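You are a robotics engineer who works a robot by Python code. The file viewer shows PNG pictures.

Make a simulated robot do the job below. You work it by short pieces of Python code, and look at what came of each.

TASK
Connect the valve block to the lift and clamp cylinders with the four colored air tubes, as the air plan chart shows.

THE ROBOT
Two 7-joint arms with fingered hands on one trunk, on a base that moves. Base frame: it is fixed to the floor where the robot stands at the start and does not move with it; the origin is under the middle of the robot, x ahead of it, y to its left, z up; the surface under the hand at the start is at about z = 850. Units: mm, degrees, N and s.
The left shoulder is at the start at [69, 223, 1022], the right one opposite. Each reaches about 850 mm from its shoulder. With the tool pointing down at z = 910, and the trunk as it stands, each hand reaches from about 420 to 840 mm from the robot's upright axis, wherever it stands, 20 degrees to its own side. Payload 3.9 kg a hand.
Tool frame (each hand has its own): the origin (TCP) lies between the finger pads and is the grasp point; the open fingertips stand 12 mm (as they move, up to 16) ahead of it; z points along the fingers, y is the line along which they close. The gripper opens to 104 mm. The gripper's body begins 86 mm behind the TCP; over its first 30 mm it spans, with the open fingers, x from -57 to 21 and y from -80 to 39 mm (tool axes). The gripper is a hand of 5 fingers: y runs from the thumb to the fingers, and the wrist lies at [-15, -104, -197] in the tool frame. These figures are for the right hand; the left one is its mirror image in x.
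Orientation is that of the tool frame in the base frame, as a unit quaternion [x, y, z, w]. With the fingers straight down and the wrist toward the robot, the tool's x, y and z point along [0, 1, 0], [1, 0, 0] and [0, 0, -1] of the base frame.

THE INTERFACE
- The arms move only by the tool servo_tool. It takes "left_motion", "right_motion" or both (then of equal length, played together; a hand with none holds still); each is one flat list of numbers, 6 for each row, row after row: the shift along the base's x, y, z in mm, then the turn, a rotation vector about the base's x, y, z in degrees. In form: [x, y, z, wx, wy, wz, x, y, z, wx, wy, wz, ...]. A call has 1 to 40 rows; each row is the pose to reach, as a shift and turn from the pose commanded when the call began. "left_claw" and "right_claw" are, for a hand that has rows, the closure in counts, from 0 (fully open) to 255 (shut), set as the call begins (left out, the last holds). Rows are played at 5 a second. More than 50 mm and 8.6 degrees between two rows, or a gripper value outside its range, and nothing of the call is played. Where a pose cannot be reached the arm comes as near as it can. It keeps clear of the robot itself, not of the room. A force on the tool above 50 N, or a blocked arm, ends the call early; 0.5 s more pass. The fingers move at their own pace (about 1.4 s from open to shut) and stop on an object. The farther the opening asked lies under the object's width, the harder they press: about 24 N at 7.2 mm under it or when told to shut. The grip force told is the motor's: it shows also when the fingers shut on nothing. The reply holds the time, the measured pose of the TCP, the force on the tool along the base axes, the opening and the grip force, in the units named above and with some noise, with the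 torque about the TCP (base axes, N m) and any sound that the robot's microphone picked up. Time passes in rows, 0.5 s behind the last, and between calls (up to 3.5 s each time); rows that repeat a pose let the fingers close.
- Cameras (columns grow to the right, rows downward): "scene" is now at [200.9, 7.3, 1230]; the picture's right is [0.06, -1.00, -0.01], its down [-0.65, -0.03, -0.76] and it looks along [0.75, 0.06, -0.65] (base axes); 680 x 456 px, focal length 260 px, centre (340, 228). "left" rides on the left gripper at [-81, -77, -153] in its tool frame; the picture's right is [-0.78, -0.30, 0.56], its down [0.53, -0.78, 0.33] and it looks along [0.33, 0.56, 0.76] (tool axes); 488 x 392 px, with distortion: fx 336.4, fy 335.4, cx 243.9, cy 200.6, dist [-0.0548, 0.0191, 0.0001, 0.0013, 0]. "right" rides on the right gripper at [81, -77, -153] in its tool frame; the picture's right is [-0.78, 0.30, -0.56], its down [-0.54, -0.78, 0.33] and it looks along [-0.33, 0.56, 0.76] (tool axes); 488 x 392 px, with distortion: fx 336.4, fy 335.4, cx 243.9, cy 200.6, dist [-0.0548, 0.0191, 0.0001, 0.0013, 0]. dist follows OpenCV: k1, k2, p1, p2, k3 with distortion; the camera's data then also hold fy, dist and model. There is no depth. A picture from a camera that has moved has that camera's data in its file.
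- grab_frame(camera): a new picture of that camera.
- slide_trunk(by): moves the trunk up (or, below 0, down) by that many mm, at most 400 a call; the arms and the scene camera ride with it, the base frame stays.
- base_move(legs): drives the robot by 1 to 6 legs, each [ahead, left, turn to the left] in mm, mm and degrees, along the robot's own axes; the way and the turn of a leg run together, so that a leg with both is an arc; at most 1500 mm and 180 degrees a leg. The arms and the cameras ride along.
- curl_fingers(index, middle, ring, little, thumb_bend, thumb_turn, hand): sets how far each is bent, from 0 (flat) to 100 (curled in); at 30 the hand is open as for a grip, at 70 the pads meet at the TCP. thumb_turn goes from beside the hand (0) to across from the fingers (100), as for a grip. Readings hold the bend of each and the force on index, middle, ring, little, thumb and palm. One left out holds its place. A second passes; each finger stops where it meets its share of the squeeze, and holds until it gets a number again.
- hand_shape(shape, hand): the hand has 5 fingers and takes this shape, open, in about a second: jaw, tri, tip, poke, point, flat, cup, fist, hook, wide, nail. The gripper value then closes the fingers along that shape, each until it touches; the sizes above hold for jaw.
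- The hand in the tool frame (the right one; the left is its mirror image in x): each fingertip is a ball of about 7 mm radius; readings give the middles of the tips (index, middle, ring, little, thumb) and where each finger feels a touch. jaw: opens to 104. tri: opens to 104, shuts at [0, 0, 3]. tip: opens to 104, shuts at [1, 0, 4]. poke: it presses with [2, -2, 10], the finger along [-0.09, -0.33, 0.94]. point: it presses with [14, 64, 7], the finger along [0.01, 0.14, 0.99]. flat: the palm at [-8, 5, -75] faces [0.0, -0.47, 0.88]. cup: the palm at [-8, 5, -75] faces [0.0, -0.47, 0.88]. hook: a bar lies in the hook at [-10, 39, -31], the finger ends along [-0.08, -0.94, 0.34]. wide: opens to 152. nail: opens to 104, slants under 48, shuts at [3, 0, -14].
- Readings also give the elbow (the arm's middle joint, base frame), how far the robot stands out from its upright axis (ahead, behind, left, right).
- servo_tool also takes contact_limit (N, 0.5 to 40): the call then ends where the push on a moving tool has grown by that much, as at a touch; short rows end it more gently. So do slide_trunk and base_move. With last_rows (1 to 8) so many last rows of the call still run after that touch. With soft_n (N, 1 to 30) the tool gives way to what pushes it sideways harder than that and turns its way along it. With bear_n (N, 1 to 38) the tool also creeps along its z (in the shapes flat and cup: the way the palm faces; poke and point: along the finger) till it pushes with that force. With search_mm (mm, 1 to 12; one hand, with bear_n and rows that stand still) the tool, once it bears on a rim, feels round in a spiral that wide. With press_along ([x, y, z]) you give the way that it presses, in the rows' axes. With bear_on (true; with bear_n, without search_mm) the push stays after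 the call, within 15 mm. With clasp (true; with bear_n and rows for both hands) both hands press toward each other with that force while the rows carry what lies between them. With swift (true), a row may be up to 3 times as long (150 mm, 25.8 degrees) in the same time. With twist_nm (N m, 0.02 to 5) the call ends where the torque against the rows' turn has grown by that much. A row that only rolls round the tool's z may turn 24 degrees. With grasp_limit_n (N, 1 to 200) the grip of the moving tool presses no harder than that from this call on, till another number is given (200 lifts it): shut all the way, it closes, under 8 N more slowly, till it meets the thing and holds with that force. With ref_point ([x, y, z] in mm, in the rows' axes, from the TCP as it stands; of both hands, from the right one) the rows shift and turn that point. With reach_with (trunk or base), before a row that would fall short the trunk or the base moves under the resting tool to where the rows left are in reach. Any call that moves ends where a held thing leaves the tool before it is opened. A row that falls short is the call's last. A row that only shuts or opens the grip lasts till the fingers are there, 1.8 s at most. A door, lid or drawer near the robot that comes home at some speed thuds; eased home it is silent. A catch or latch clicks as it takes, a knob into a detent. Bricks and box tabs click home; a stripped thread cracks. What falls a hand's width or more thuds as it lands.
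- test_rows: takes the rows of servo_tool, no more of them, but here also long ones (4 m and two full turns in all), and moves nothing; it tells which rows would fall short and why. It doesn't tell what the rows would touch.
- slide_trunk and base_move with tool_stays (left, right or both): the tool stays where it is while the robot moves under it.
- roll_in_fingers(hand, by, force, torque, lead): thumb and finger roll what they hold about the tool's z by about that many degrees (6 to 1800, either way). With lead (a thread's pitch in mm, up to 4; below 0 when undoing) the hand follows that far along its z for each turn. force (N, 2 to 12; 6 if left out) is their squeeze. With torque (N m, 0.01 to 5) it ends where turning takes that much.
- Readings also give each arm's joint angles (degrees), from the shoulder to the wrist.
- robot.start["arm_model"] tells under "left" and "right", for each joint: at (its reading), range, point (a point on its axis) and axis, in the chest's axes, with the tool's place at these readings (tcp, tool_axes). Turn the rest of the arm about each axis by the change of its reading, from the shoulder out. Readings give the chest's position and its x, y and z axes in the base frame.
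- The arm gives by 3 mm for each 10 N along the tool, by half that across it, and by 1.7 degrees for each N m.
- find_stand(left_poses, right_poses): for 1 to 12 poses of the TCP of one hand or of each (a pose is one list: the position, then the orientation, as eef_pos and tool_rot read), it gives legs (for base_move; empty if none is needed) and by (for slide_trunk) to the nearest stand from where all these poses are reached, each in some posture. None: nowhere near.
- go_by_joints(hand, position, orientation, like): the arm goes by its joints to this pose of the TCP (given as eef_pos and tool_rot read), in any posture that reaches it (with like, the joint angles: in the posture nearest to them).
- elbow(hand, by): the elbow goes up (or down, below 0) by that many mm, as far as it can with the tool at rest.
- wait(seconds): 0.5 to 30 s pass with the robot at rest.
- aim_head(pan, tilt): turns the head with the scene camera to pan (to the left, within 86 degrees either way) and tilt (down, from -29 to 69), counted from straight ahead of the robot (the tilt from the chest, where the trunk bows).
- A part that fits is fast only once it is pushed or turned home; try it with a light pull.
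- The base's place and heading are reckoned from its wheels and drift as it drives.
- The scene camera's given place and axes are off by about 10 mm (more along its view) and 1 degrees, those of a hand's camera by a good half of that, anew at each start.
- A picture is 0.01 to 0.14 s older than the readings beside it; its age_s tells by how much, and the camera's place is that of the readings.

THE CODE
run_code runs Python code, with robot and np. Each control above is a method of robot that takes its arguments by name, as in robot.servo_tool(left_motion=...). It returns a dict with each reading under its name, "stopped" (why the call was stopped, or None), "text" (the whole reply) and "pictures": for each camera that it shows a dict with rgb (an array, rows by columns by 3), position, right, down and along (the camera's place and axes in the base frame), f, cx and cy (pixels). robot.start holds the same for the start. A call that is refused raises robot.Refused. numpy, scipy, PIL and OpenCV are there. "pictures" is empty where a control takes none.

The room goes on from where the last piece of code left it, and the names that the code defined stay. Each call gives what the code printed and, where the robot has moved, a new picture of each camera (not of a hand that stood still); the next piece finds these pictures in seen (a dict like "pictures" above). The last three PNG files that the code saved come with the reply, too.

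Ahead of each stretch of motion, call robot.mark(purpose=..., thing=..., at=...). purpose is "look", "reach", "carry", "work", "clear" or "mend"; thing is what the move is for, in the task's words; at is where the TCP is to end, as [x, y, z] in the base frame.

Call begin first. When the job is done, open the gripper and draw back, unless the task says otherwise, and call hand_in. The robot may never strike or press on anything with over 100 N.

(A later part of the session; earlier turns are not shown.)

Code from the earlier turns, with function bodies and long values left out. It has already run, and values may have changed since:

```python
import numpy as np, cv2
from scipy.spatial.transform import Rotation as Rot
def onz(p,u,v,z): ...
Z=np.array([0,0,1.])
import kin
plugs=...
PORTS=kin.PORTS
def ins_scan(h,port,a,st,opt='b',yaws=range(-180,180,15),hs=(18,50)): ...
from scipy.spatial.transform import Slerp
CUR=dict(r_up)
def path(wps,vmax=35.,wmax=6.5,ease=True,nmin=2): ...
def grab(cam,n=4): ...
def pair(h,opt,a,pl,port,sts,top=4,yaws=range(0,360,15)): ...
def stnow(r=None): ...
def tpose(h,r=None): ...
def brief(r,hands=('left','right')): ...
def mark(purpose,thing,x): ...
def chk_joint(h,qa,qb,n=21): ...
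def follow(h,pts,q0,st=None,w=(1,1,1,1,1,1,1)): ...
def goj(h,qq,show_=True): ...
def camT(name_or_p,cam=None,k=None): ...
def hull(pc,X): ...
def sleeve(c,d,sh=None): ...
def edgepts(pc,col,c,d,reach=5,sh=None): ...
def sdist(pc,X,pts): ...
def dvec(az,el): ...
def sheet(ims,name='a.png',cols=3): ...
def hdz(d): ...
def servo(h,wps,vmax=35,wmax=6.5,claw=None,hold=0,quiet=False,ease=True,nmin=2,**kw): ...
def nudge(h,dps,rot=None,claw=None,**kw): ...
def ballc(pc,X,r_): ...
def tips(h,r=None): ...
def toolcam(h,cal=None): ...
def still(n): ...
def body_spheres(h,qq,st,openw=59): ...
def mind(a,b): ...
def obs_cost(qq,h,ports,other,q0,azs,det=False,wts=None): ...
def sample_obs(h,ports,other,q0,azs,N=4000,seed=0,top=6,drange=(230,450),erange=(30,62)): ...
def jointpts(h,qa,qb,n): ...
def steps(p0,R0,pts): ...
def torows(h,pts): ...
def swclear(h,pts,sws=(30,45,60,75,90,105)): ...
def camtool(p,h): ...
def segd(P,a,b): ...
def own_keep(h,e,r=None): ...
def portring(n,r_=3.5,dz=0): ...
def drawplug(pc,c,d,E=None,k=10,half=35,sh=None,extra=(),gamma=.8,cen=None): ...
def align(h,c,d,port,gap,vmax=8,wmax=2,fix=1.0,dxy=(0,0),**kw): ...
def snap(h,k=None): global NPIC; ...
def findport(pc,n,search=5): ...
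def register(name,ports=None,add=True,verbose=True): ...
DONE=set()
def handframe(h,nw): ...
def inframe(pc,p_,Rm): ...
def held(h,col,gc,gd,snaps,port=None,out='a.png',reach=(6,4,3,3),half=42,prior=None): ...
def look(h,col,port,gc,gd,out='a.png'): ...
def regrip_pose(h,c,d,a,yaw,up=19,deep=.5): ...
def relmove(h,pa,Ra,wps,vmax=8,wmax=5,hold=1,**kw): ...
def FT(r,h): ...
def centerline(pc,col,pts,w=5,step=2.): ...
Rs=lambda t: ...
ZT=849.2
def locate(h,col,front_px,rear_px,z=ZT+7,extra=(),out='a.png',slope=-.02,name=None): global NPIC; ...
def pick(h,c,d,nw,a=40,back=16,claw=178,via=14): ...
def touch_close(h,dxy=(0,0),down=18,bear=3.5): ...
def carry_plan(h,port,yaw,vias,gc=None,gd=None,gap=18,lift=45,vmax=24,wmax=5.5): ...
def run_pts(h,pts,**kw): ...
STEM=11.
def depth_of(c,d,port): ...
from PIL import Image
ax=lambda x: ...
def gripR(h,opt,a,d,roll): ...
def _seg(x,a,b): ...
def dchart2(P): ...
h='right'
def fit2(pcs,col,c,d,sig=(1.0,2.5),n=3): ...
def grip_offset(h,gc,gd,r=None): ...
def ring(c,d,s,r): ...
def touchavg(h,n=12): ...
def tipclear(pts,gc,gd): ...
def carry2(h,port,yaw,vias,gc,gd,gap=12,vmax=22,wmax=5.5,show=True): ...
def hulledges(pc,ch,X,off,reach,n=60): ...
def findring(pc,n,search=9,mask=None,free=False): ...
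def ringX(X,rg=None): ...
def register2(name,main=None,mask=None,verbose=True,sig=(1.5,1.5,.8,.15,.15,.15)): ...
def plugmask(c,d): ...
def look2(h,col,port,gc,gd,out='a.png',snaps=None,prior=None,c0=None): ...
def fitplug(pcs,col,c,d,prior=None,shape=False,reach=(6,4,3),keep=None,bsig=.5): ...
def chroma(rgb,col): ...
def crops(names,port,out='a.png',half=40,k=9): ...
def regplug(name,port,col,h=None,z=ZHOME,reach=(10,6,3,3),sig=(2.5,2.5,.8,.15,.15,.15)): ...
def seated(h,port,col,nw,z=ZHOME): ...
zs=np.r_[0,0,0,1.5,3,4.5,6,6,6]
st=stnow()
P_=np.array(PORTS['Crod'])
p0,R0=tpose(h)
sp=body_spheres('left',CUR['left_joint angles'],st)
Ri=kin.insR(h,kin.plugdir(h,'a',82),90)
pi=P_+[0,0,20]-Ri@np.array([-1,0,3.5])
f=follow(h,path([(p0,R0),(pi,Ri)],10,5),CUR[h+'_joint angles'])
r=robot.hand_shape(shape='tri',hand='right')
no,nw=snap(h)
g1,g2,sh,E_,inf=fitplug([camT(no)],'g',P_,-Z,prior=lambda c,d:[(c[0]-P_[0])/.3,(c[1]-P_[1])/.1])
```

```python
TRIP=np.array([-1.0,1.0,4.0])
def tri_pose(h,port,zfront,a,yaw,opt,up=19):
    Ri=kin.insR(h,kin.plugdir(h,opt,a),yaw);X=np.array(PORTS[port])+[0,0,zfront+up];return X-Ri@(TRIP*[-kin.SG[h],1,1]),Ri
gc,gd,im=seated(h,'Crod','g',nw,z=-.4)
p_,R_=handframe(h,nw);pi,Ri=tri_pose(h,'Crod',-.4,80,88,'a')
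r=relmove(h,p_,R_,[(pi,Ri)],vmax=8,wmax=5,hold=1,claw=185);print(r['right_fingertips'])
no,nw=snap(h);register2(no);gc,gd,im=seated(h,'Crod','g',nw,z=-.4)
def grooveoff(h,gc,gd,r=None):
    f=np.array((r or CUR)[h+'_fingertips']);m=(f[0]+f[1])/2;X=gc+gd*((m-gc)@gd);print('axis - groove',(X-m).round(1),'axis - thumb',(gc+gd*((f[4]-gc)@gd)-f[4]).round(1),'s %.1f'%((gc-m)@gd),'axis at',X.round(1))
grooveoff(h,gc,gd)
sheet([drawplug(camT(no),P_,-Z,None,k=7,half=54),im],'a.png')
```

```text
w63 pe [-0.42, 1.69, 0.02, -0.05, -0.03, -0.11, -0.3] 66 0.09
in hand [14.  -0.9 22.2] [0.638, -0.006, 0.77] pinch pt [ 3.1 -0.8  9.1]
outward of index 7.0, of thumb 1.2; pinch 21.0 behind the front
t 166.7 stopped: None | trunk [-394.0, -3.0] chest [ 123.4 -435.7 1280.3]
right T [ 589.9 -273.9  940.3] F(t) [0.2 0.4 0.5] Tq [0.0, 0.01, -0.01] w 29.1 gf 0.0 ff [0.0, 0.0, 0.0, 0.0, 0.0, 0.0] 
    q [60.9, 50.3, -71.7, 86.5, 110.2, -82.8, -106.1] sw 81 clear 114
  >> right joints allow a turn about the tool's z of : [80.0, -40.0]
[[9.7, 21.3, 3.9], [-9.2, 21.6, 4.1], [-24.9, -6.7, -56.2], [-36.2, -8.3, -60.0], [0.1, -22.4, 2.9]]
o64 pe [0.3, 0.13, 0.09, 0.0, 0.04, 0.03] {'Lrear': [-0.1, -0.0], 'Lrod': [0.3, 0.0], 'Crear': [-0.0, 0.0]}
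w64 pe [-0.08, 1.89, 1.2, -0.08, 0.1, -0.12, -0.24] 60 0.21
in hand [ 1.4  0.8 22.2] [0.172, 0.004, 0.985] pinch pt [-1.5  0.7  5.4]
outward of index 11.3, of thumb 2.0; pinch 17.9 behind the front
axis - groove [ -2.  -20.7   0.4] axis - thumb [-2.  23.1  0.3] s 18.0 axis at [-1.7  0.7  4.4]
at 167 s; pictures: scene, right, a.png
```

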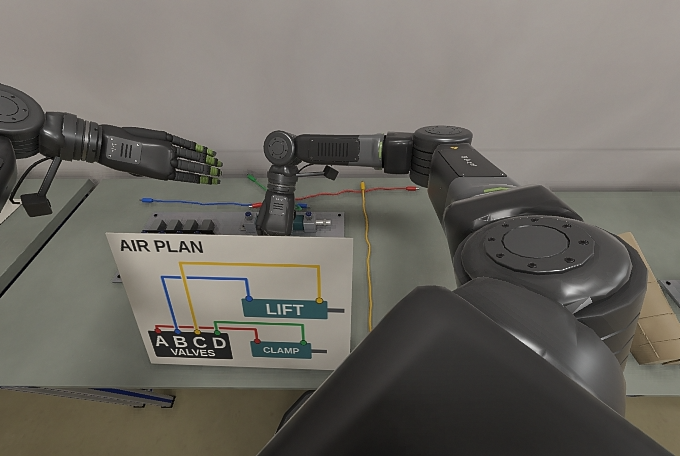

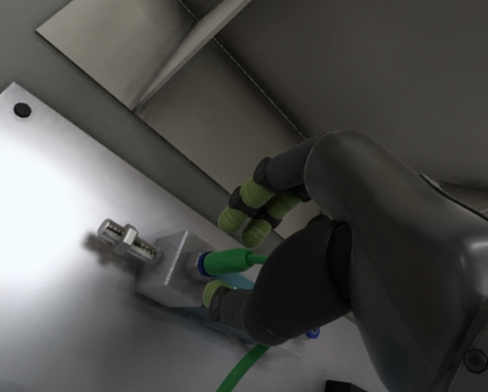

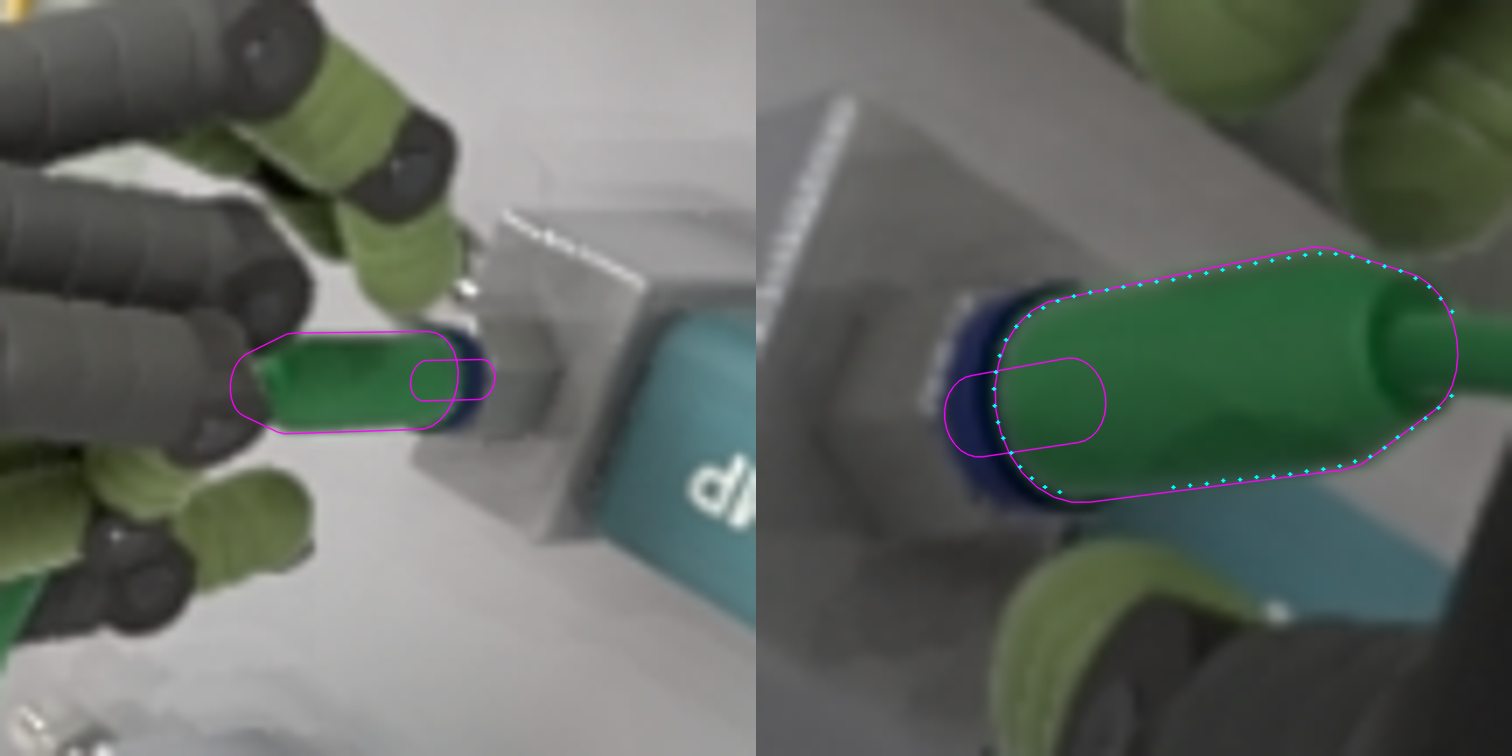

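```python
mark('work','light check pull on the green plug',[590,-272,943])
r=nudge(h,[[0,1.8,0]]*4,claw=255,grasp_limit_n=18);print(r['right_fingertips'],FT(r,h))
zs=np.r_[1.5,3,4.5,6,7.5,7.5,7.5]
r=nudge(h,[[0,0,z] for z in zs]);print(r['right_fingertips'],FT(r,h))
no,nw=snap(h);register2(no);crops([no,nw],'Crod')
```

```text
t 168.0 stopped: None | trunk [-394.0, -3.0] chest [ 123.1 -435.7 1280.3]
right T [ 590.4 -270.6  941.2] F(t) [-1.2 -0.7  0.4] Tq [-0.04, -0.01, -0.03] w 3.4 gf 12.5 ff [3.5, 3.8, 0.0, 0.0, 6.1, 0.1] 
    q [61.1, 49.8, -71.7, 86.1, 110.2, -82.9, -106.0] sw 81 clear 113
  >> left_mean force : [-0.04, 0.27, 0.19]
  >> right_mean force : [-0.21, -0.17, 0.34]
  >> right_touch : [[4.6, 5.1, 5.3], [-4.8, 4.1, 3.7], None, None, [0.2, -6.3, 2.9]]
  >> right joints allow a turn about the tool's z of : [80.0, -40.0]
[[9.3, 8.8, 4.9], [-7.4, 7.5, 4.5], [-24.9, -6.7, -56.2], [-36.1, -8.0, -61.9], [-0.3, -12.6, 2.6]] [-0.3 -0.1  0.3]
t 169.5 stopped: None | trunk [-394.0, -3.0] chest [ 124.8 -434.3 1279.8]
right T [ 589.6 -271.3  944.7] F(t) [-1.2  0.2 -9.9] Tq [-0.02, 0.0, 0.01] w 0.5 gf 17.9 ff [8.9, 7.5, 0.0, 0.1, 14.0, 0.0] 
    q [61.3, 50.0, -71.4, 86.6, 110.3, -83.3, -105.5] sw 81 clear 112
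  >> left_mean force : [0.07, 0.11, 0.08]
  >> right_mean force : [-0.95, -0.2, -10.64]
  >> right_touch : [[8.3, 4.0, 4.3], [-5.9, 3.7, 2.1], None, None, [0.5, -5.9, 2.8]]
  >> right joints allow a turn about the tool's z of : [80.0, -40.0]
[[11.4, 6.3, 4.3], [-9.9, 4.5, 4.1], [-24.7, -5.8, -66.0], [-37.2, -6.2, -70.4], [2.1, -10.4, 3.2]] [ -0.9   0.2 -10.6]
o65 pe [0.3, 0.13, 0.11, 0.01, 0.04, 0.03] {'Lrear': [-0.1, -0.0], 'Lrod': [0.3, -0.0], 'Crear': [-0.0, 0.0]}
at 170 s; pictures: scene, right, a.png
```

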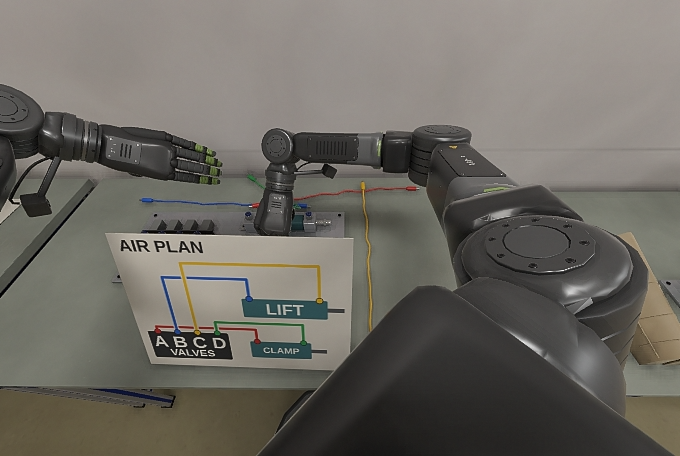

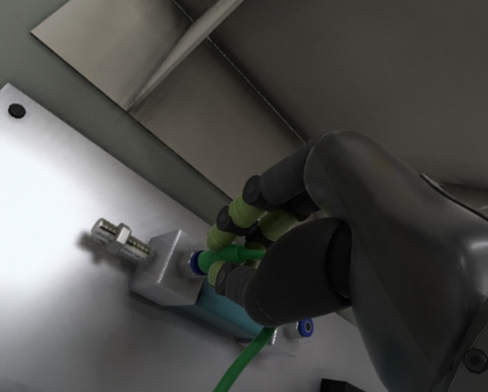

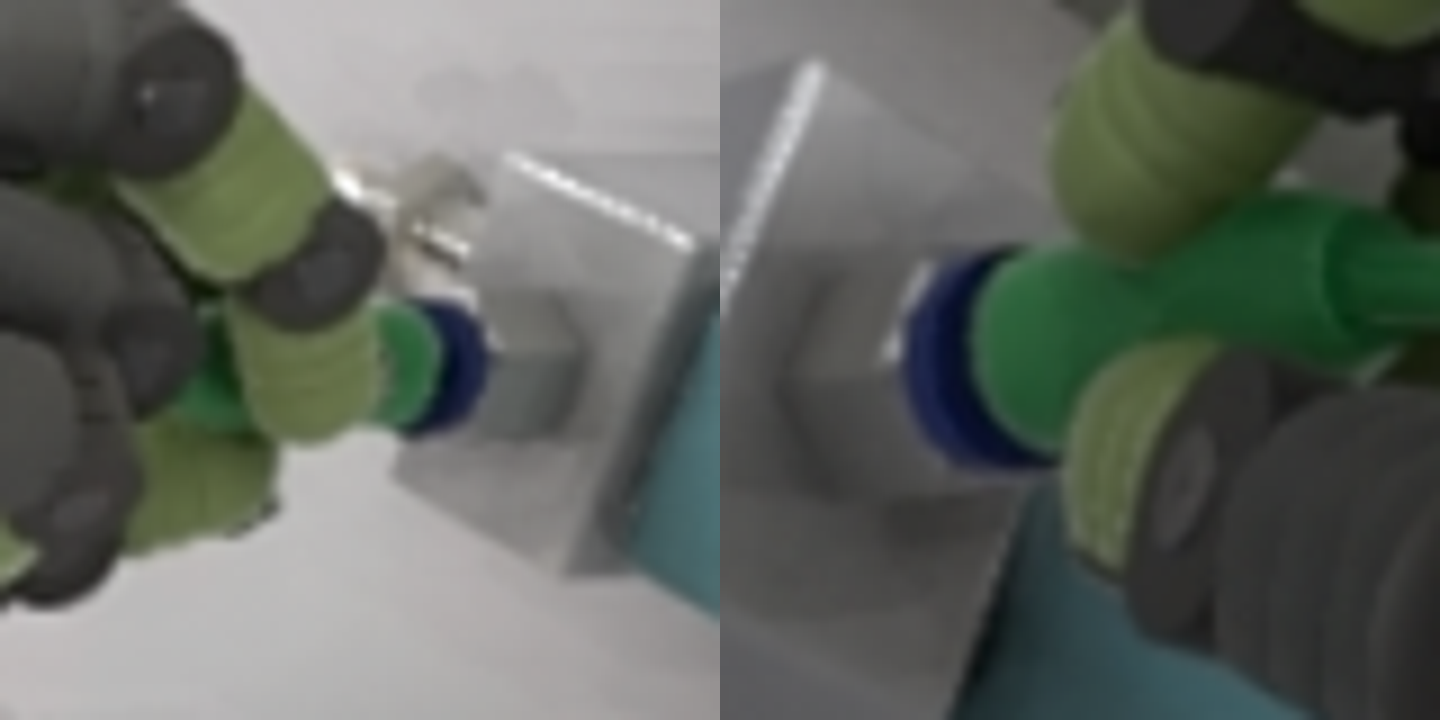

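```python
zs=np.r_[np.arange(1,8)*2.4,16.8,16.8]
r=nudge(h,[[0,0,-z] for z in zs]);print(r['right_fingertips'],FT(r,h))
no,nw=snap(h);register2(no);crops([no,nw],'Crod')
```

```text
t 171.4 stopped: None | trunk [-394.0, -3.0] chest [ 123.4 -436.4 1279.8]
right T [ 591.1 -269.5  940.9] F(t) [ 2.6 -2.5 14.8] Tq [-0.12, -0.02, -0.04] w 0.9 gf 18.0 ff [14.8, 9.3, 0.0, 0.1, 19.5, 0.0] 
    q [61.7, 49.6, -72.8, 85.4, 110.7, -82.2, -106.6] sw 82 clear 113
  >> left_mean force : [-0.34, -0.04, -0.03]
  >> right_mean force : [2.62, -2.84, 14.53]
  >> right_touch : [[7.9, 5.0, 4.4], [-6.0, 2.7, 1.5], None, None, [1.7, -5.0, 3.6]]
  >> right joints allow a turn about the tool's z of : [80.0, -40.0]
[[11.4, 6.3, 4.3], [-10.2, 3.4, 3.2], [-24.7, -5.8, -66.0], [-37.2, -6.2, -70.4], [2.1, -10.2, 2.1]] [ 1.2 -3.7 14.5]
o66 pe [0.21, -0.01, 0.1, 0.01, 0.03, 0.03] {'Lrear': [-0.2, -0.0], 'Lrod': [0.3, 0.0], 'Crear': [0.0, -0.0]}
at 171 s; pictures: scene, right, a.png
```

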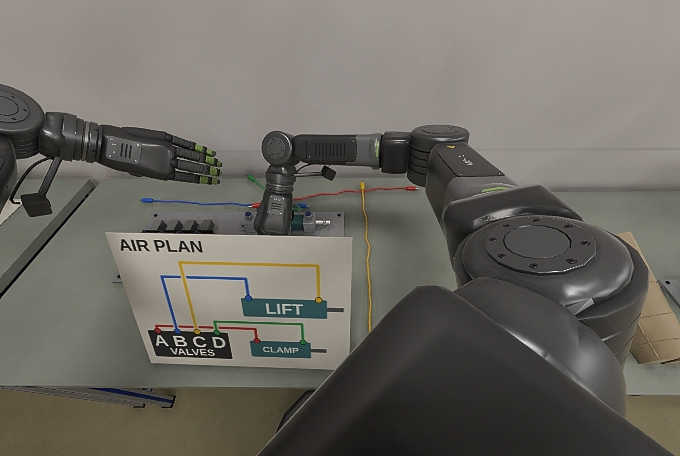

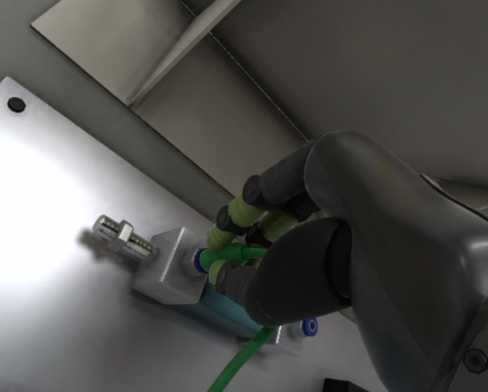

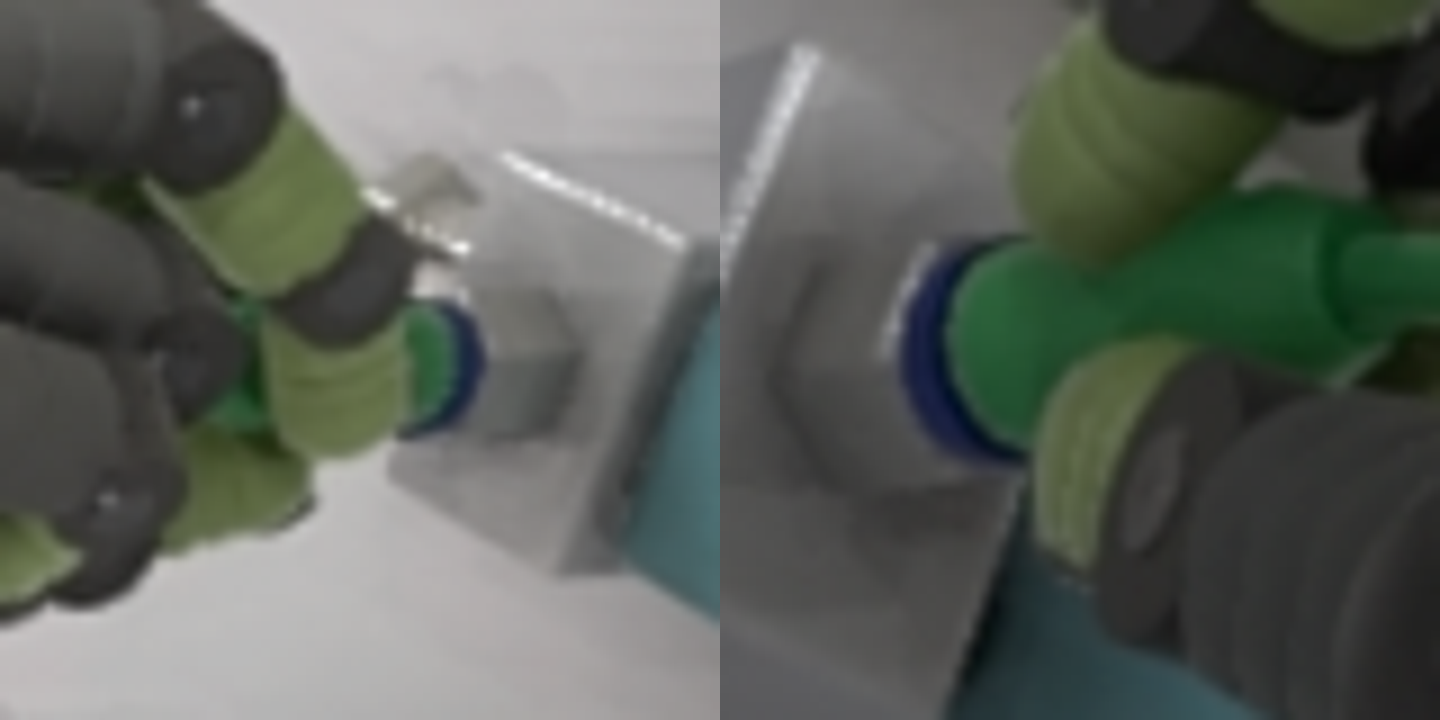

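```python
DONE.add('Crod')
print(plugs)
st=stnow()
for opt in 'ba':
    o=pair('right',opt,40,((893,-479),(1,0.02)),'Lrod',[st],top=0)
    for x in o[:8]: print('   %.0f sc %.0f'%x[:2],'yaw',x[3],'br',x[4],'sw',[float(v) for v in x[5]+x[6]],x[7],x[8],'rot',x[9])
    for a in (80,):
        print(' tri',[(round(x[0]),x[1],float(x[2])) for x in ins_scan('right','Lrod',a,st,opt=opt)[:12]])
sc=grab('scene',4);Image.fromarray(sc['rgb'].astype(np.uint8)).crop((100,130,520,330)).resize((1680,800),Image.LANCZOS).save('a.png')
Image.fromarray(camT('o63')['rgb'].astype(np.uint8)).resize((1464,1176),Image.LANCZOS).save('b.png')
```

```text
{'bL': ((815, 230), (0, 1)), 'bR': ((792, -276), (0, -1)), 'gL': ((874, -34), (0, 1)), 'gR': ((797, -526), (0, -1)), 'rL': ((781, -152), (-0.4, 0.9)), 'rR': ((860, -634), (0, -1)), 'yF': ((886, -474), (1, 0)), 'yN': ((376, -475), (-1, 0))}
right b 40 ((893, -479), (1, 0.02)) -> Lrod
   41 sc 60 yaw 150 br 0 sw [0.0, 135.0, 0.0, 105.0] [19, 20, 45, 70, 43, -67, -114] [24, 26, 21, 68, 73, -93, -17] rot 94
   40 sc 60 yaw 150 br 1 sw [0.0, 135.0, 0.0, 135.0] [19, 20, 45, 70, -137, 67, 66] [40, 63, -57, 68, -39, 54, 150] rot 94
   39 sc 60 yaw 135 br 0 sw [0.0, 135.0, 0.0, 127.5] [19, 20, 45, 70, 43, -67, -114] [17, 18, 30, 82, 64, -88, -7] rot 99
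   38 sc 60 yaw 120 br 0 sw [0.0, 135.0, 0.0, 127.5] [19, 20, 45, 70, 43, -67, -114] [9, 14, 32, 95, 57, -77, 5] rot 105
   35 sc 60 yaw 105 br 0 sw [0.0, 135.0, 0.0, 105.0] [19, 20, 45, 70, 43, -67, -114] [-2, 19, 22, 105, 51, -58, 29] rot 112
   34 sc 60 yaw 135 br 1 sw [0.0, 135.0, 90.0, 127.5] [19, 20, 45, 70, -137, 67, 66] [78, 71, -118, 82, 9, 28, 126] rot 99
   31 sc 60 yaw 90 br 0 sw [0.0, 135.0, 0.0, 105.0] [19, 20, 45, 70, 43, -67, -114] [-6, 17, 17, 112, 29, -51, 52] rot 121
   27 sc 60 yaw 105 br 1 sw [0.0, 135.0, 0.0, 120.0] [19, 20, 45, 70, -137, 67, 66] [-2, 19, 22, 105, -129, 58, -151] rot 112
 tri [(60, -180, 30.0), (60, -165, 45.0), (60, -150, 52.5), (60, 45, 112.5), (60, 90, 67.5), (60, 105, 52.5), (60, 120, 37.5), (60, 135, 22.5), (60, 150, 15.0), (60, 165, 22.5), (60, -135, 67.5), (59, 30, 112.5)]
right a 40 ((893, -479), (1, 0.02)) -> Lrod
   32 sc 52 yaw 90 br 1 sw [7.5, 135.0, 30.0, 135.0] [60, 50, -95, 63, -144, 84, 2] [32, 49, -25, 63, -67, 92, 22] rot 121
   29 sc 52 yaw 75 br 1 sw [7.5, 135.0, 7.5, 127.5] [60, 50, -95, 63, -144, 84, 2] [17, 38, 5, 77, -87, 91, 37] rot 130
   26 sc 52 yaw 60 br 1 sw [7.5, 135.0, 0.0, 127.5] [60, 50, -95, 63, -144, 84, 2] [13, 21, 24, 90, -107, 95, 48] rot 139
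   24 sc 52 yaw 30 br 1 sw [7.5, 135.0, 0.0, 120.0] [60, 50, -95, 63, -144, 84, 2] [-1, 20, 18, 109, -122, 66, 77] rot 160
   24 sc 52 yaw 45 br 1 sw [7.5, 135.0, 0.0, 120.0] [60, 50, -95, 63, -144, 84, 2] [9, 13, 29, 100, -118, 88, 57] rot 149
   24 sc 52 yaw 15 br 1 sw [7.5, 135.0, 0.0, 120.0] [60, 50, -95, 63, -144, 84, 2] [-5, 30, 5, 115, -142, 49, 110] rot 170
   20 sc 42 yaw 270 br 1 sw [7.5, 135.0, 105.0, 135.0] [60, 50, -95, 63, -144, 84, 2] [90, 20, -133, 73, -110, 99, -94] rot 119
   17 sc 42 yaw 270 br 0 sw [7.5, 135.0, 105.0, 135.0] [25, 22, 1, 63, -33, -85, 140] [90, 20, -133, 73, 70, -99, 86] rot 119
 tri [(60, -120, 112.5), (60, -105, 105.0), (60, -90, 97.5), (60, -75, 75.0), (60, -60, 67.5), (60, -45, 52.5), (60, -30, 37.5), (60, -15, 30.0), (60, 0, 22.5), (60, 15, 30.0), (60, 30, 37.5), (60, 45, 45.0)]
at 171 s; pictures: a.png, b.png
```

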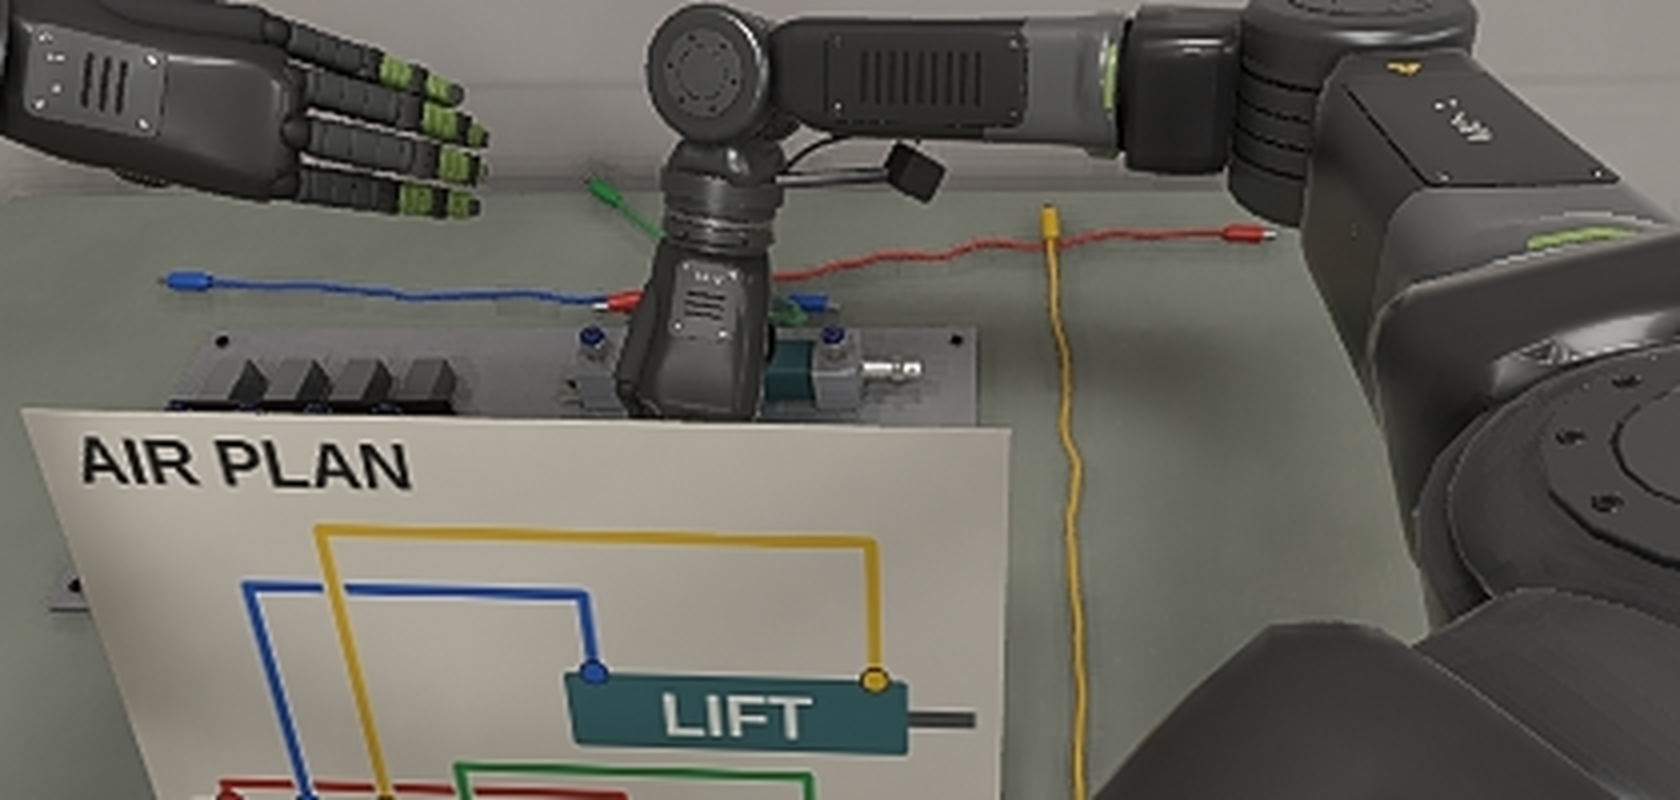

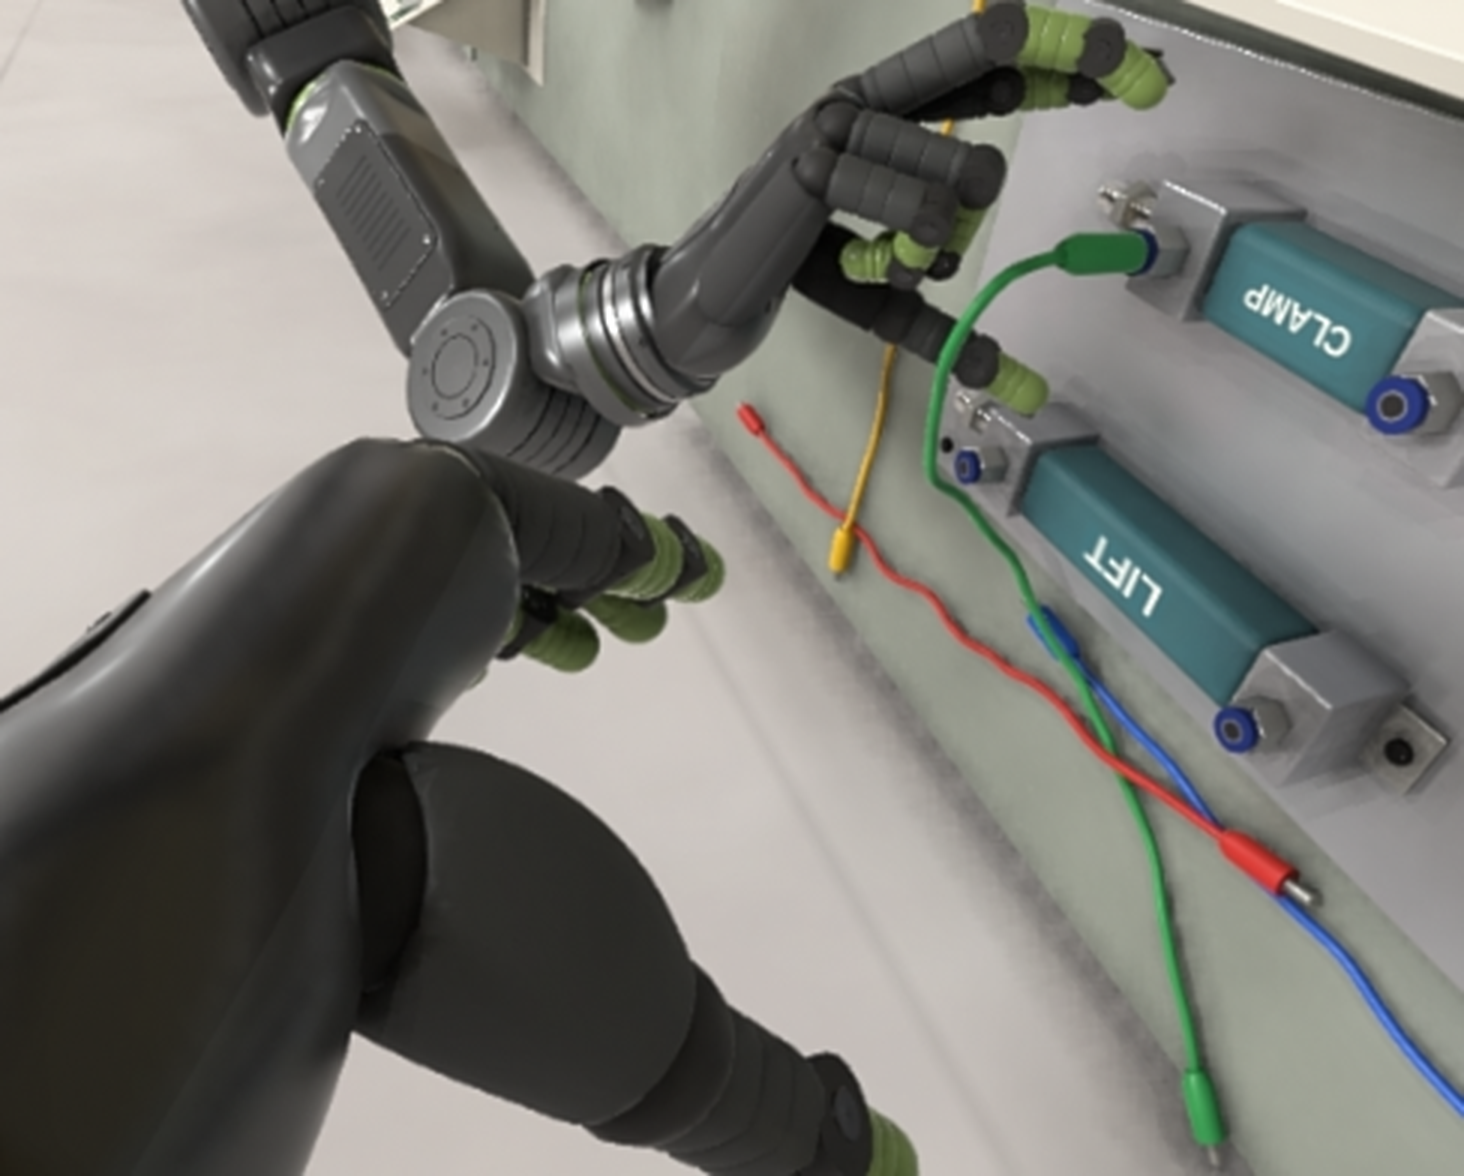

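```python
def rough(name,fpx,rpx,z=ZT+7):
    pc=camT(name);a_=onz(pc,*fpx,z);b_=onz(pc,*rpx,z);return a_,(a_-b_)/np.linalg.norm(a_-b_)
cY,dY=rough('o63',(837/3-.33,570/3-.33),(847/3-.33,528/3-.33));print(cY,dY)
cY,dY,sh,E,inf=fitplug([camT('o63')],'y',cY,dY,prior=lambda c,d:[((c-13*d)[2]-(ZT+7.5))/.1,(d[2]+.04)/.02],reach=(4,3,3));print(cY,dY.round(3),inf)
sheet([drawplug(camT('o63'),cY,dY,E[0],k=12,half=25)],'a.png')
Rp=kin.pickR(h,'b',40,dY);pp=cY-16*dY+[0,0,55]-20*dY
p0,R0=tpose(h);st=stnow()
p1=p0+[15,-75,95];R1=Rot.from_rotvec([np.radians(12),0,0]).as_matrix()@R0
ptsA=path([(p0,R0),(p0+[0,-1,14],R0),(p0+[2,-14,48],R0),(p1,R1)],22,5);fA=follow(h,ptsA,CUR[h+'_joint angles']);print(len(ptsA),fA[-1],fA[:,8:].min(0))
sl=Slerp([0,1],Rot.from_matrix([R1,Rp]));print('rot',np.degrees(Rot.from_matrix(Rp@R1.T).magnitude()))
ptsB=path([(p1,R1),(np.array([760,-460,1010.]),sl(.6).as_matrix()),(pp,Rp)],35,7);fB=follow(h,ptsB,fA[-1,:7]);print(len(ptsB));print(fB[::2]);print(fB[-1])
```

```text
[ 906.4 -475.6  856.2] [1. 0. 0.]
[ 903.7 -477.1  856.2] [ 1.  0. -0.] [(59, -0.46, 0.08)]
8 [  61.    70.   -63.8  100.5  122.2  -82.3 -114.4   83.8  170.4   70.   157.6] [113.2  69.8  57.1]
rot 88.78696727228711
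15
[[  60.6   72.7  -64.1  101.1  122.8  -80.2 -114.6   85.3  167.    76.6  161. ]
 [  58.3   82.1  -65.2  102.3  125.3  -71.3 -115.7   91.3  156.   106.6  165.5]
 [  42.8   89.5  -54.   102.   128.4  -61.1 -116.6   97.3  148.7  137.7  164.8]
 [ -20.4   74.3   20.7  100.6  111.2  -65.9 -104.9   79.2  144.4  146.6  159.6]
 [ -23.1   70.9   23.9   98.9  104.6  -58.4  -98.3   77.2  141.5  143.6  147. ]
 [ -21.4   69.3   18.6   95.8   97.7  -46.7  -90.7   78.7  137.7  112.4  127. ]
 [ -12.5   65.1    7.3   89.8   85.5  -36.   -80.1   77.2  131.2   73.5  109.2]
 [  -6.5   60.6    2.5   85.3   76.   -32.4  -73.3   73.2  126.1   53.1   85.1]]
[ -6.5  60.6   2.5  85.3  76.  -32.4 -73.3  73.2 126.1  53.1  85.1]
at 171 s; pictures: a.png
```

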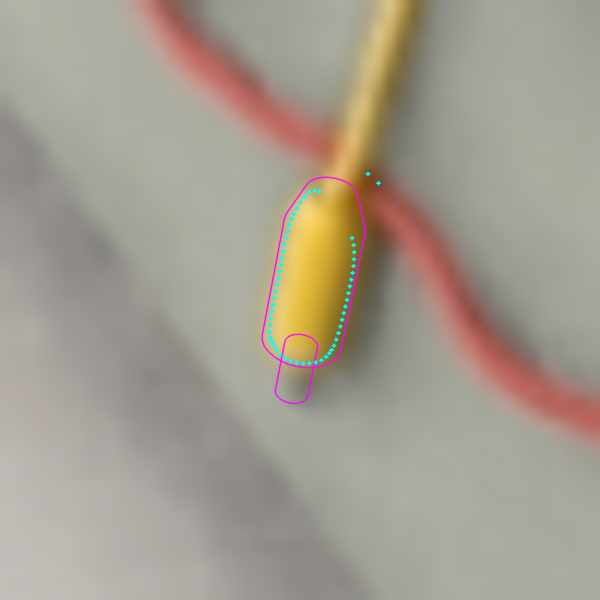

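```python
p1=p0+[10,-45,85];R1=Rot.from_rotvec([np.radians(8),0,0]).as_matrix()@R0
ptsA=path([(p0,R0),(p0+[0,-1,14],R0),(p0+[2,-14,48],R0),(p1,R1)],22,5);fA=follow(h,ptsA,CUR[h+'_joint angles']);print(len(ptsA),fA[-1])
spL=body_spheres('left',CUR['left_joint angles'],st)
for sw in (20,35,50,65):
    Q,S_,E_,W_=kin.ik(h,pp,Rp,st,[sw]);qq=Q[0,0];cj=chk_joint(h,fA[-1,:7],qq)
    print('sw',sw,qq,'path min',cj[:,4:].min(0),'tcp z min',cj[:,3].min(),'left gap',round(min(mind(body_spheres(h,fA[-1,:7]*(1-t)+qq*t,st),spL) for t in np.linspace(0,1,11))))
    gc0,gd0=np.array([-9.5,-1.5,15.5]),np.array([-.766,0,.643])
    for yaw in (110,130,150):
        Ri=kin.insR(h,gd0,yaw);ph=np.array(PORTS['Lrod'])+[0,0,STEM+12]-Ri@gc0;sl=Slerp([0,1],Rot.from_matrix([Rp,Ri]));pk=cY-16*dY+[0,0,5]
        pts=path([(pk,Rp),(pk+[-5,0,70],sl(.03).as_matrix()),(np.array([868,-470,1170.]),sl(.3).as_matrix()),(np.array([780,-390,1120.]),sl(.7).as_matrix()),(ph+[5,-5,50],sl(.97).as_matrix()),(ph,Ri)],35,6);f=follow(h,pts,qq)
        print('    yaw',yaw,len(pts),'end',f[-1],'min',f[:,8:].min(0),'q6',f[:,5].min().round(),f[:,5].max().round(),'q2max',f[:,1].max().round(),'step',np.abs(np.diff(f[:,:7],axis=0)).max().round())
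```

```text
7 [  64.2   63.   -66.8   97.   118.7  -83.7 -108.8   81.8  157.9   70.   137.6]
sw 20 [  8.   28.   33.5  85.3  51.3 -65.8 -94.6] path min [93.6 53.1 85.1 62.3] tcp z min 912.5934178375315 left gap 40
    yaw 110 25 end [ 17.5  -2.4  46.8 103.6  38.9 -87.1   2.6 -16.4  -8.2 147.2  50. ] min [-10.6  25.3  49.8] q6 -105.0 -61.0 q2max 44.0 step 7.0
    yaw 130 24 end [ 22.1   9.   42.5  88.   50.4 -96.5  -7.3  -9.4  22.3 125.4  49.9] min [22.2 23.  49.8] q6 -110.0 -61.0 q2max 46.0 step 6.0
    yaw 150 24 end [  27.8   21.7   29.1   68.9   63.9 -100.8  -17.6    3.6   53.5   77.3   50.9] min [47.7 21.5 49.4] q6 -112.0 -61.0 q2max 48.0 step 7.0
sw 35 [  2.4  36.5  25.2  85.3  58.8 -57.1 -87.8] path min [115.2  53.1  85.1  62.3] tcp z min 912.5922875116927 left gap 58
    yaw 110 25 end [  7.1  10.1  33.3 103.6  49.5 -74.9  15.2   5.1  56.4 147.2  50. ] min [56.4 25.3 49.8] q6 -93.0 -54.0 q2max 54.0 step 7.0
    yaw 130 24 end [ 13.2  21.3  28.   88.   66.  -82.8   1.1  13.1  82.6 125.4  49.9] min [70.2 23.  49.8] q6 -98.0 -54.0 q2max 55.0 step 7.0
    yaw 150 24 end [ 24.4  28.6  18.9  68.9  75.6 -93.1 -14.7  17.6  75.4  77.3  50.9] min [47.7 21.5 49.4] q6 -104.0 -54.0 q2max 57.0 step 8.0
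sw 50 [ -2.3  45.7  16.8  85.3  65.7 -47.8 -81.6] path min [123.1  53.1  70.6  62.3] tcp z min 912.5907957623792 left gap 74
    yaw 110 25 end [ -0.4  23.7  22.  103.6  57.5 -61.5  25.8  25.5  75.5 147.2  50. ] min [75.5 25.3 49.8] q6 -80.0 -45.0 q2max 65.0 step 7.0
    yaw 130 24 end [  7.3  34.6  14.8  88.   79.8 -68.1   5.8  34.5 110.2 125.4  49.9] min [70.2 23.  49.8] q6 -85.0 -45.0 q2max 66.0 step 7.0
    yaw 150 24 end [ 21.9  39.    3.9  68.9  91.3 -81.8 -13.4  37.   75.4  77.3  50.9] min [47.7 21.5 49.4] q6 -94.0 -46.0 q2max 65.0 step 10.0
sw 65 [ -5.5  55.2   8.   85.3  72.3 -38.  -76.1] path min [125.4  53.1  51.8  62.3] tcp z min 912.5886849710611 left gap 86
    yaw 110 25 end [ -5.8  39.7  10.5 103.6  63.9 -45.9  36.6  47.5 121.7 147.2  50. ] min [90.6 25.3 49.8] q6 -66.0 -37.0 q2max 76.0 step 7.0
    yaw 130 24 end [  4.8  47.1   2.2  88.   92.5 -54.5   6.8  53.5 139.9 125.4  49.9] min [70.2 23.  49.8] q6 -76.0 -37.0 q2max 74.0 step 9.0
    yaw 150 24 end [ 22.2  46.   -7.2  68.9 102.  -74.3 -14.3  50.   75.4  77.3  50.9] min [47.7 21.5 49.4] q6 -88.0 -38.0 q2max 72.0 step 12.0
at 171 s; pictures: none, as the robot has not moved
```

```python
mark('clear','green plug seated in the clamp rod-end port',p1)
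pa,Ra=tpose(h)
r=relmove(h,pa,Ra,[(pa+[0,-1,24],Ra),(pa+[2,-14,58],Ra),(pa+[10,-45,95],Rot.from_rotvec([np.radians(8),0,0]).as_matrix()@Ra)],vmax=22,wmax=5,hold=0,claw=140)
mark('reach','far plug of the yellow tube',cY-16*dY)
r=robot.hand_shape(shape='nail',hand='right');brief(r,[h]);print(r['right_fingertips'])
qq=kin.ik(h,pp,Rp,stnow(),[50])[0][0,0];print(chk_joint(h,CUR[h+'_joint angles'],qq)[:,4:].min(0))
r=goj(h,qq)
no,nw=snap(h);register2(no);crops([no],'Crod')
Image.fromarray(camT(no)['rgb'].astype(np.uint8)).resize((976,784),Image.LANCZOS).save('b.png')
```

```text
t 173.4 stopped: None | trunk [-394.0, -3.0] chest [ 124.3 -434.9 1279. ]
right T [ 601.8 -315.5 1028.1] F(t) [ 0.6 -0.1 -0.5] Tq [-0.04, -0.03, 0.01] w 46.3 gf 0.0 ff [0.0, 0.0, 0.0, 0.1, 0.0, 0.0] 
    q [62.9, 63.5, -64.6, 98.1, 118.3, -84.4, -107.9] sw 81 clear 157
  >> right joints allow a turn about the tool's z of : [80.0, -100.0]
t 174.3 stopped: None | trunk [-394.0, -3.0] chest [ 124.3 -434.9 1279. ]
right T [ 601.8 -315.6 1027.9] F(t) [-0.1 -0.3  0.8] Tq [0.02, 0.04, 0.01] w 92.0 gf 0.2 ff [0.1, 0.1, 0.0, 0.0, 0.0, 0.0] 
    q [62.9, 63.5, -64.7, 98.1, 118.3, -84.5, -107.9] sw 81 clear 157
[[1.1, 58.0, 1.9], [-8.8, -3.9, -45.0], [-24.8, -6.7, -54.7], [-35.3, -8.7, -62.6], [0.6, -59.0, 2.0]]
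[123.1  53.1  71.4  62.2]
t 177.6 stopped: None | trunk [-394.0, -3.0] chest [ 124.6 -436.8 1279.5]
right T [ 867.1 -477.   913.1] F(t) [-0.3  0.3  0.2] Tq [-0.03, 0.01, 0.03] w 92.0 gf 0.1 ff [0.1, 0.1, 0.0, 0.1, 0.0, 0.0] 
    q [-3.3, 46.8, 16.4, 86.0, 66.2, -47.0, -80.5] sw 52 clear 127
o67 pe [0.27, 0.08, 0.17, 0.0, 0.04, 0.03] {'Lrear': [-0.2, -0.0], 'Lrod': [0.4, 0.0], 'Crear': [-0.0, 0.0]}
at 182 s; pictures: scene, right, a.png, b.png
```

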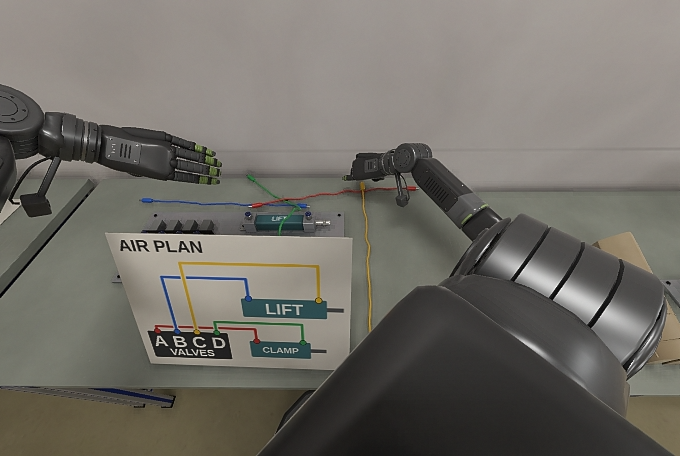

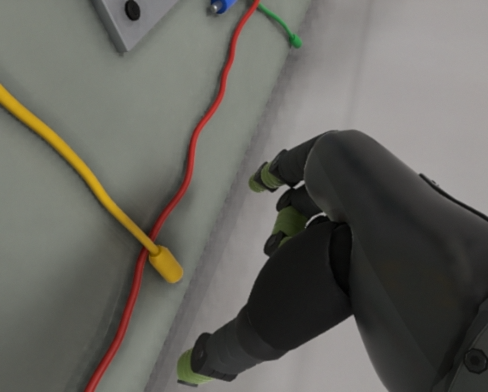

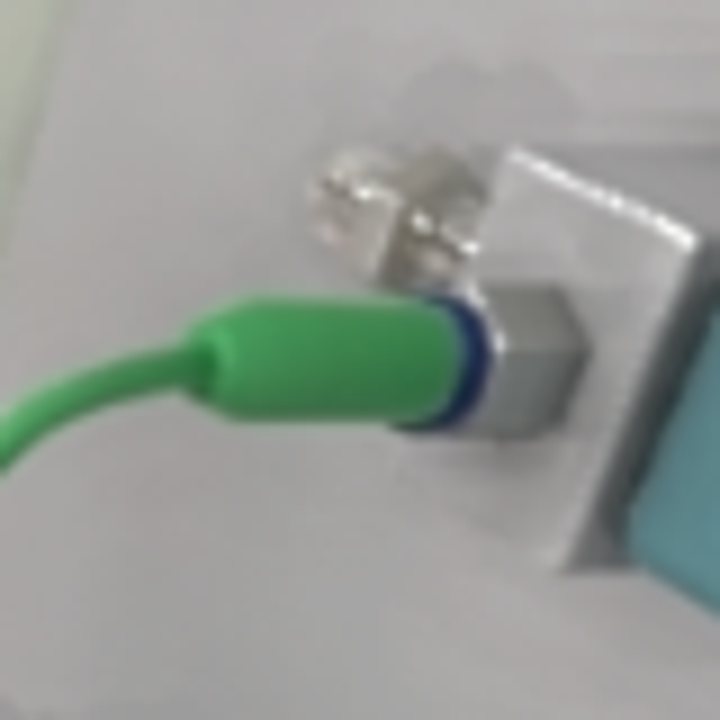

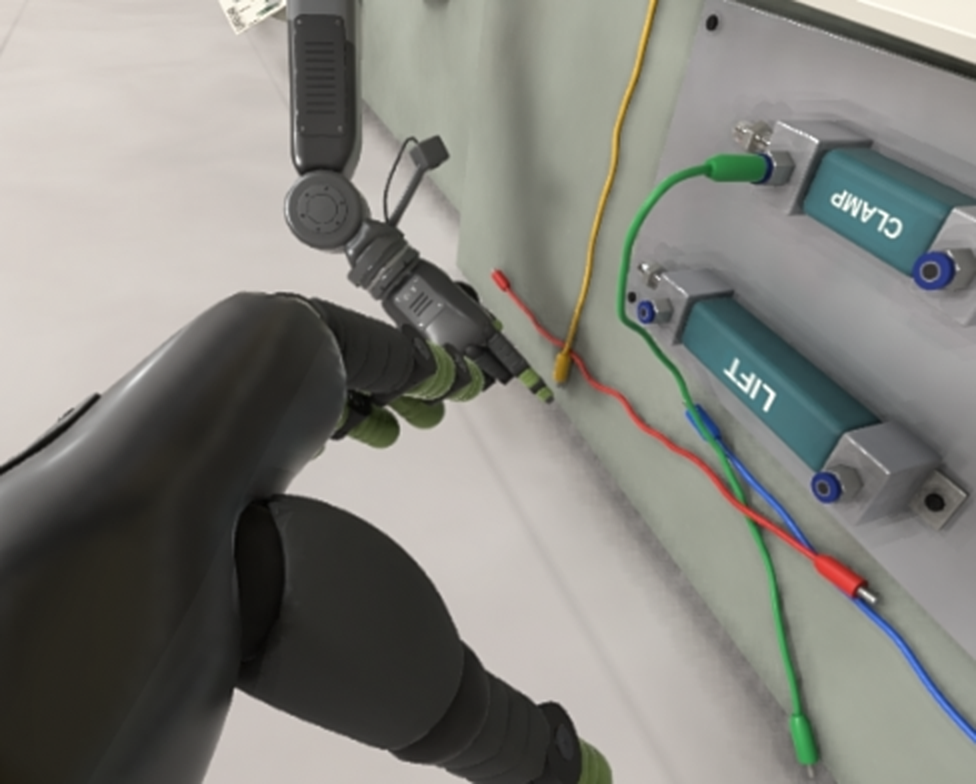

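```python
pw=camT(nw)
cY,dY,sh,E,inf=fitplug([pw],'y',*rough(nw,(173,277),(157,251)),prior=lambda c,d:[((c-13*d)[2]-(ZT+7.5))/.1,(d[2]+.04)/.015],reach=(7,5,3,3));print(cY,dY.round(3).tolist(),inf)
sheet([drawplug(pw,cY,dY,E[0],k=12,half=30)],'a.png')
def pick_pose(h,c,d,a,back,tool_pt,opt='b'):
    Rp=kin.pickR(h,opt,a,d);pinch=c-back*hdz(d);pinch[2]=ZT+7;return pinch-Rp@(np.array(tool_pt,float)*[-kin.SG[h],1,1]),Rp,pinch
NAILP=[2,-1,-12.]
pk,Rp,pinch=pick_pose(h,cY,dY,40,17,NAILP);p_,R_=handframe(h,nw);print(pk,pinch,kin.handclear(h,pk,Rp),follow(h,path([(p_,R_),(pk,Rp)],12,4),CUR[h+'_joint angles'])[-1])
```

```text
[ 904.9 -478.4  856.2] [0.999, 0.032, -0.039] [(60, -0.22, 0.07)]
[ 897.1 -477.7  848.3] [ 887.9 -479.   856.2] (np.float64(23.685828302420305), np.float64(20.765041842299297)) [  6.5  42.4  11.2  67.3  73.4 -43.2 -99.3  46.8  94.8  23.7  20.8]
at 182 s; pictures: a.png
```

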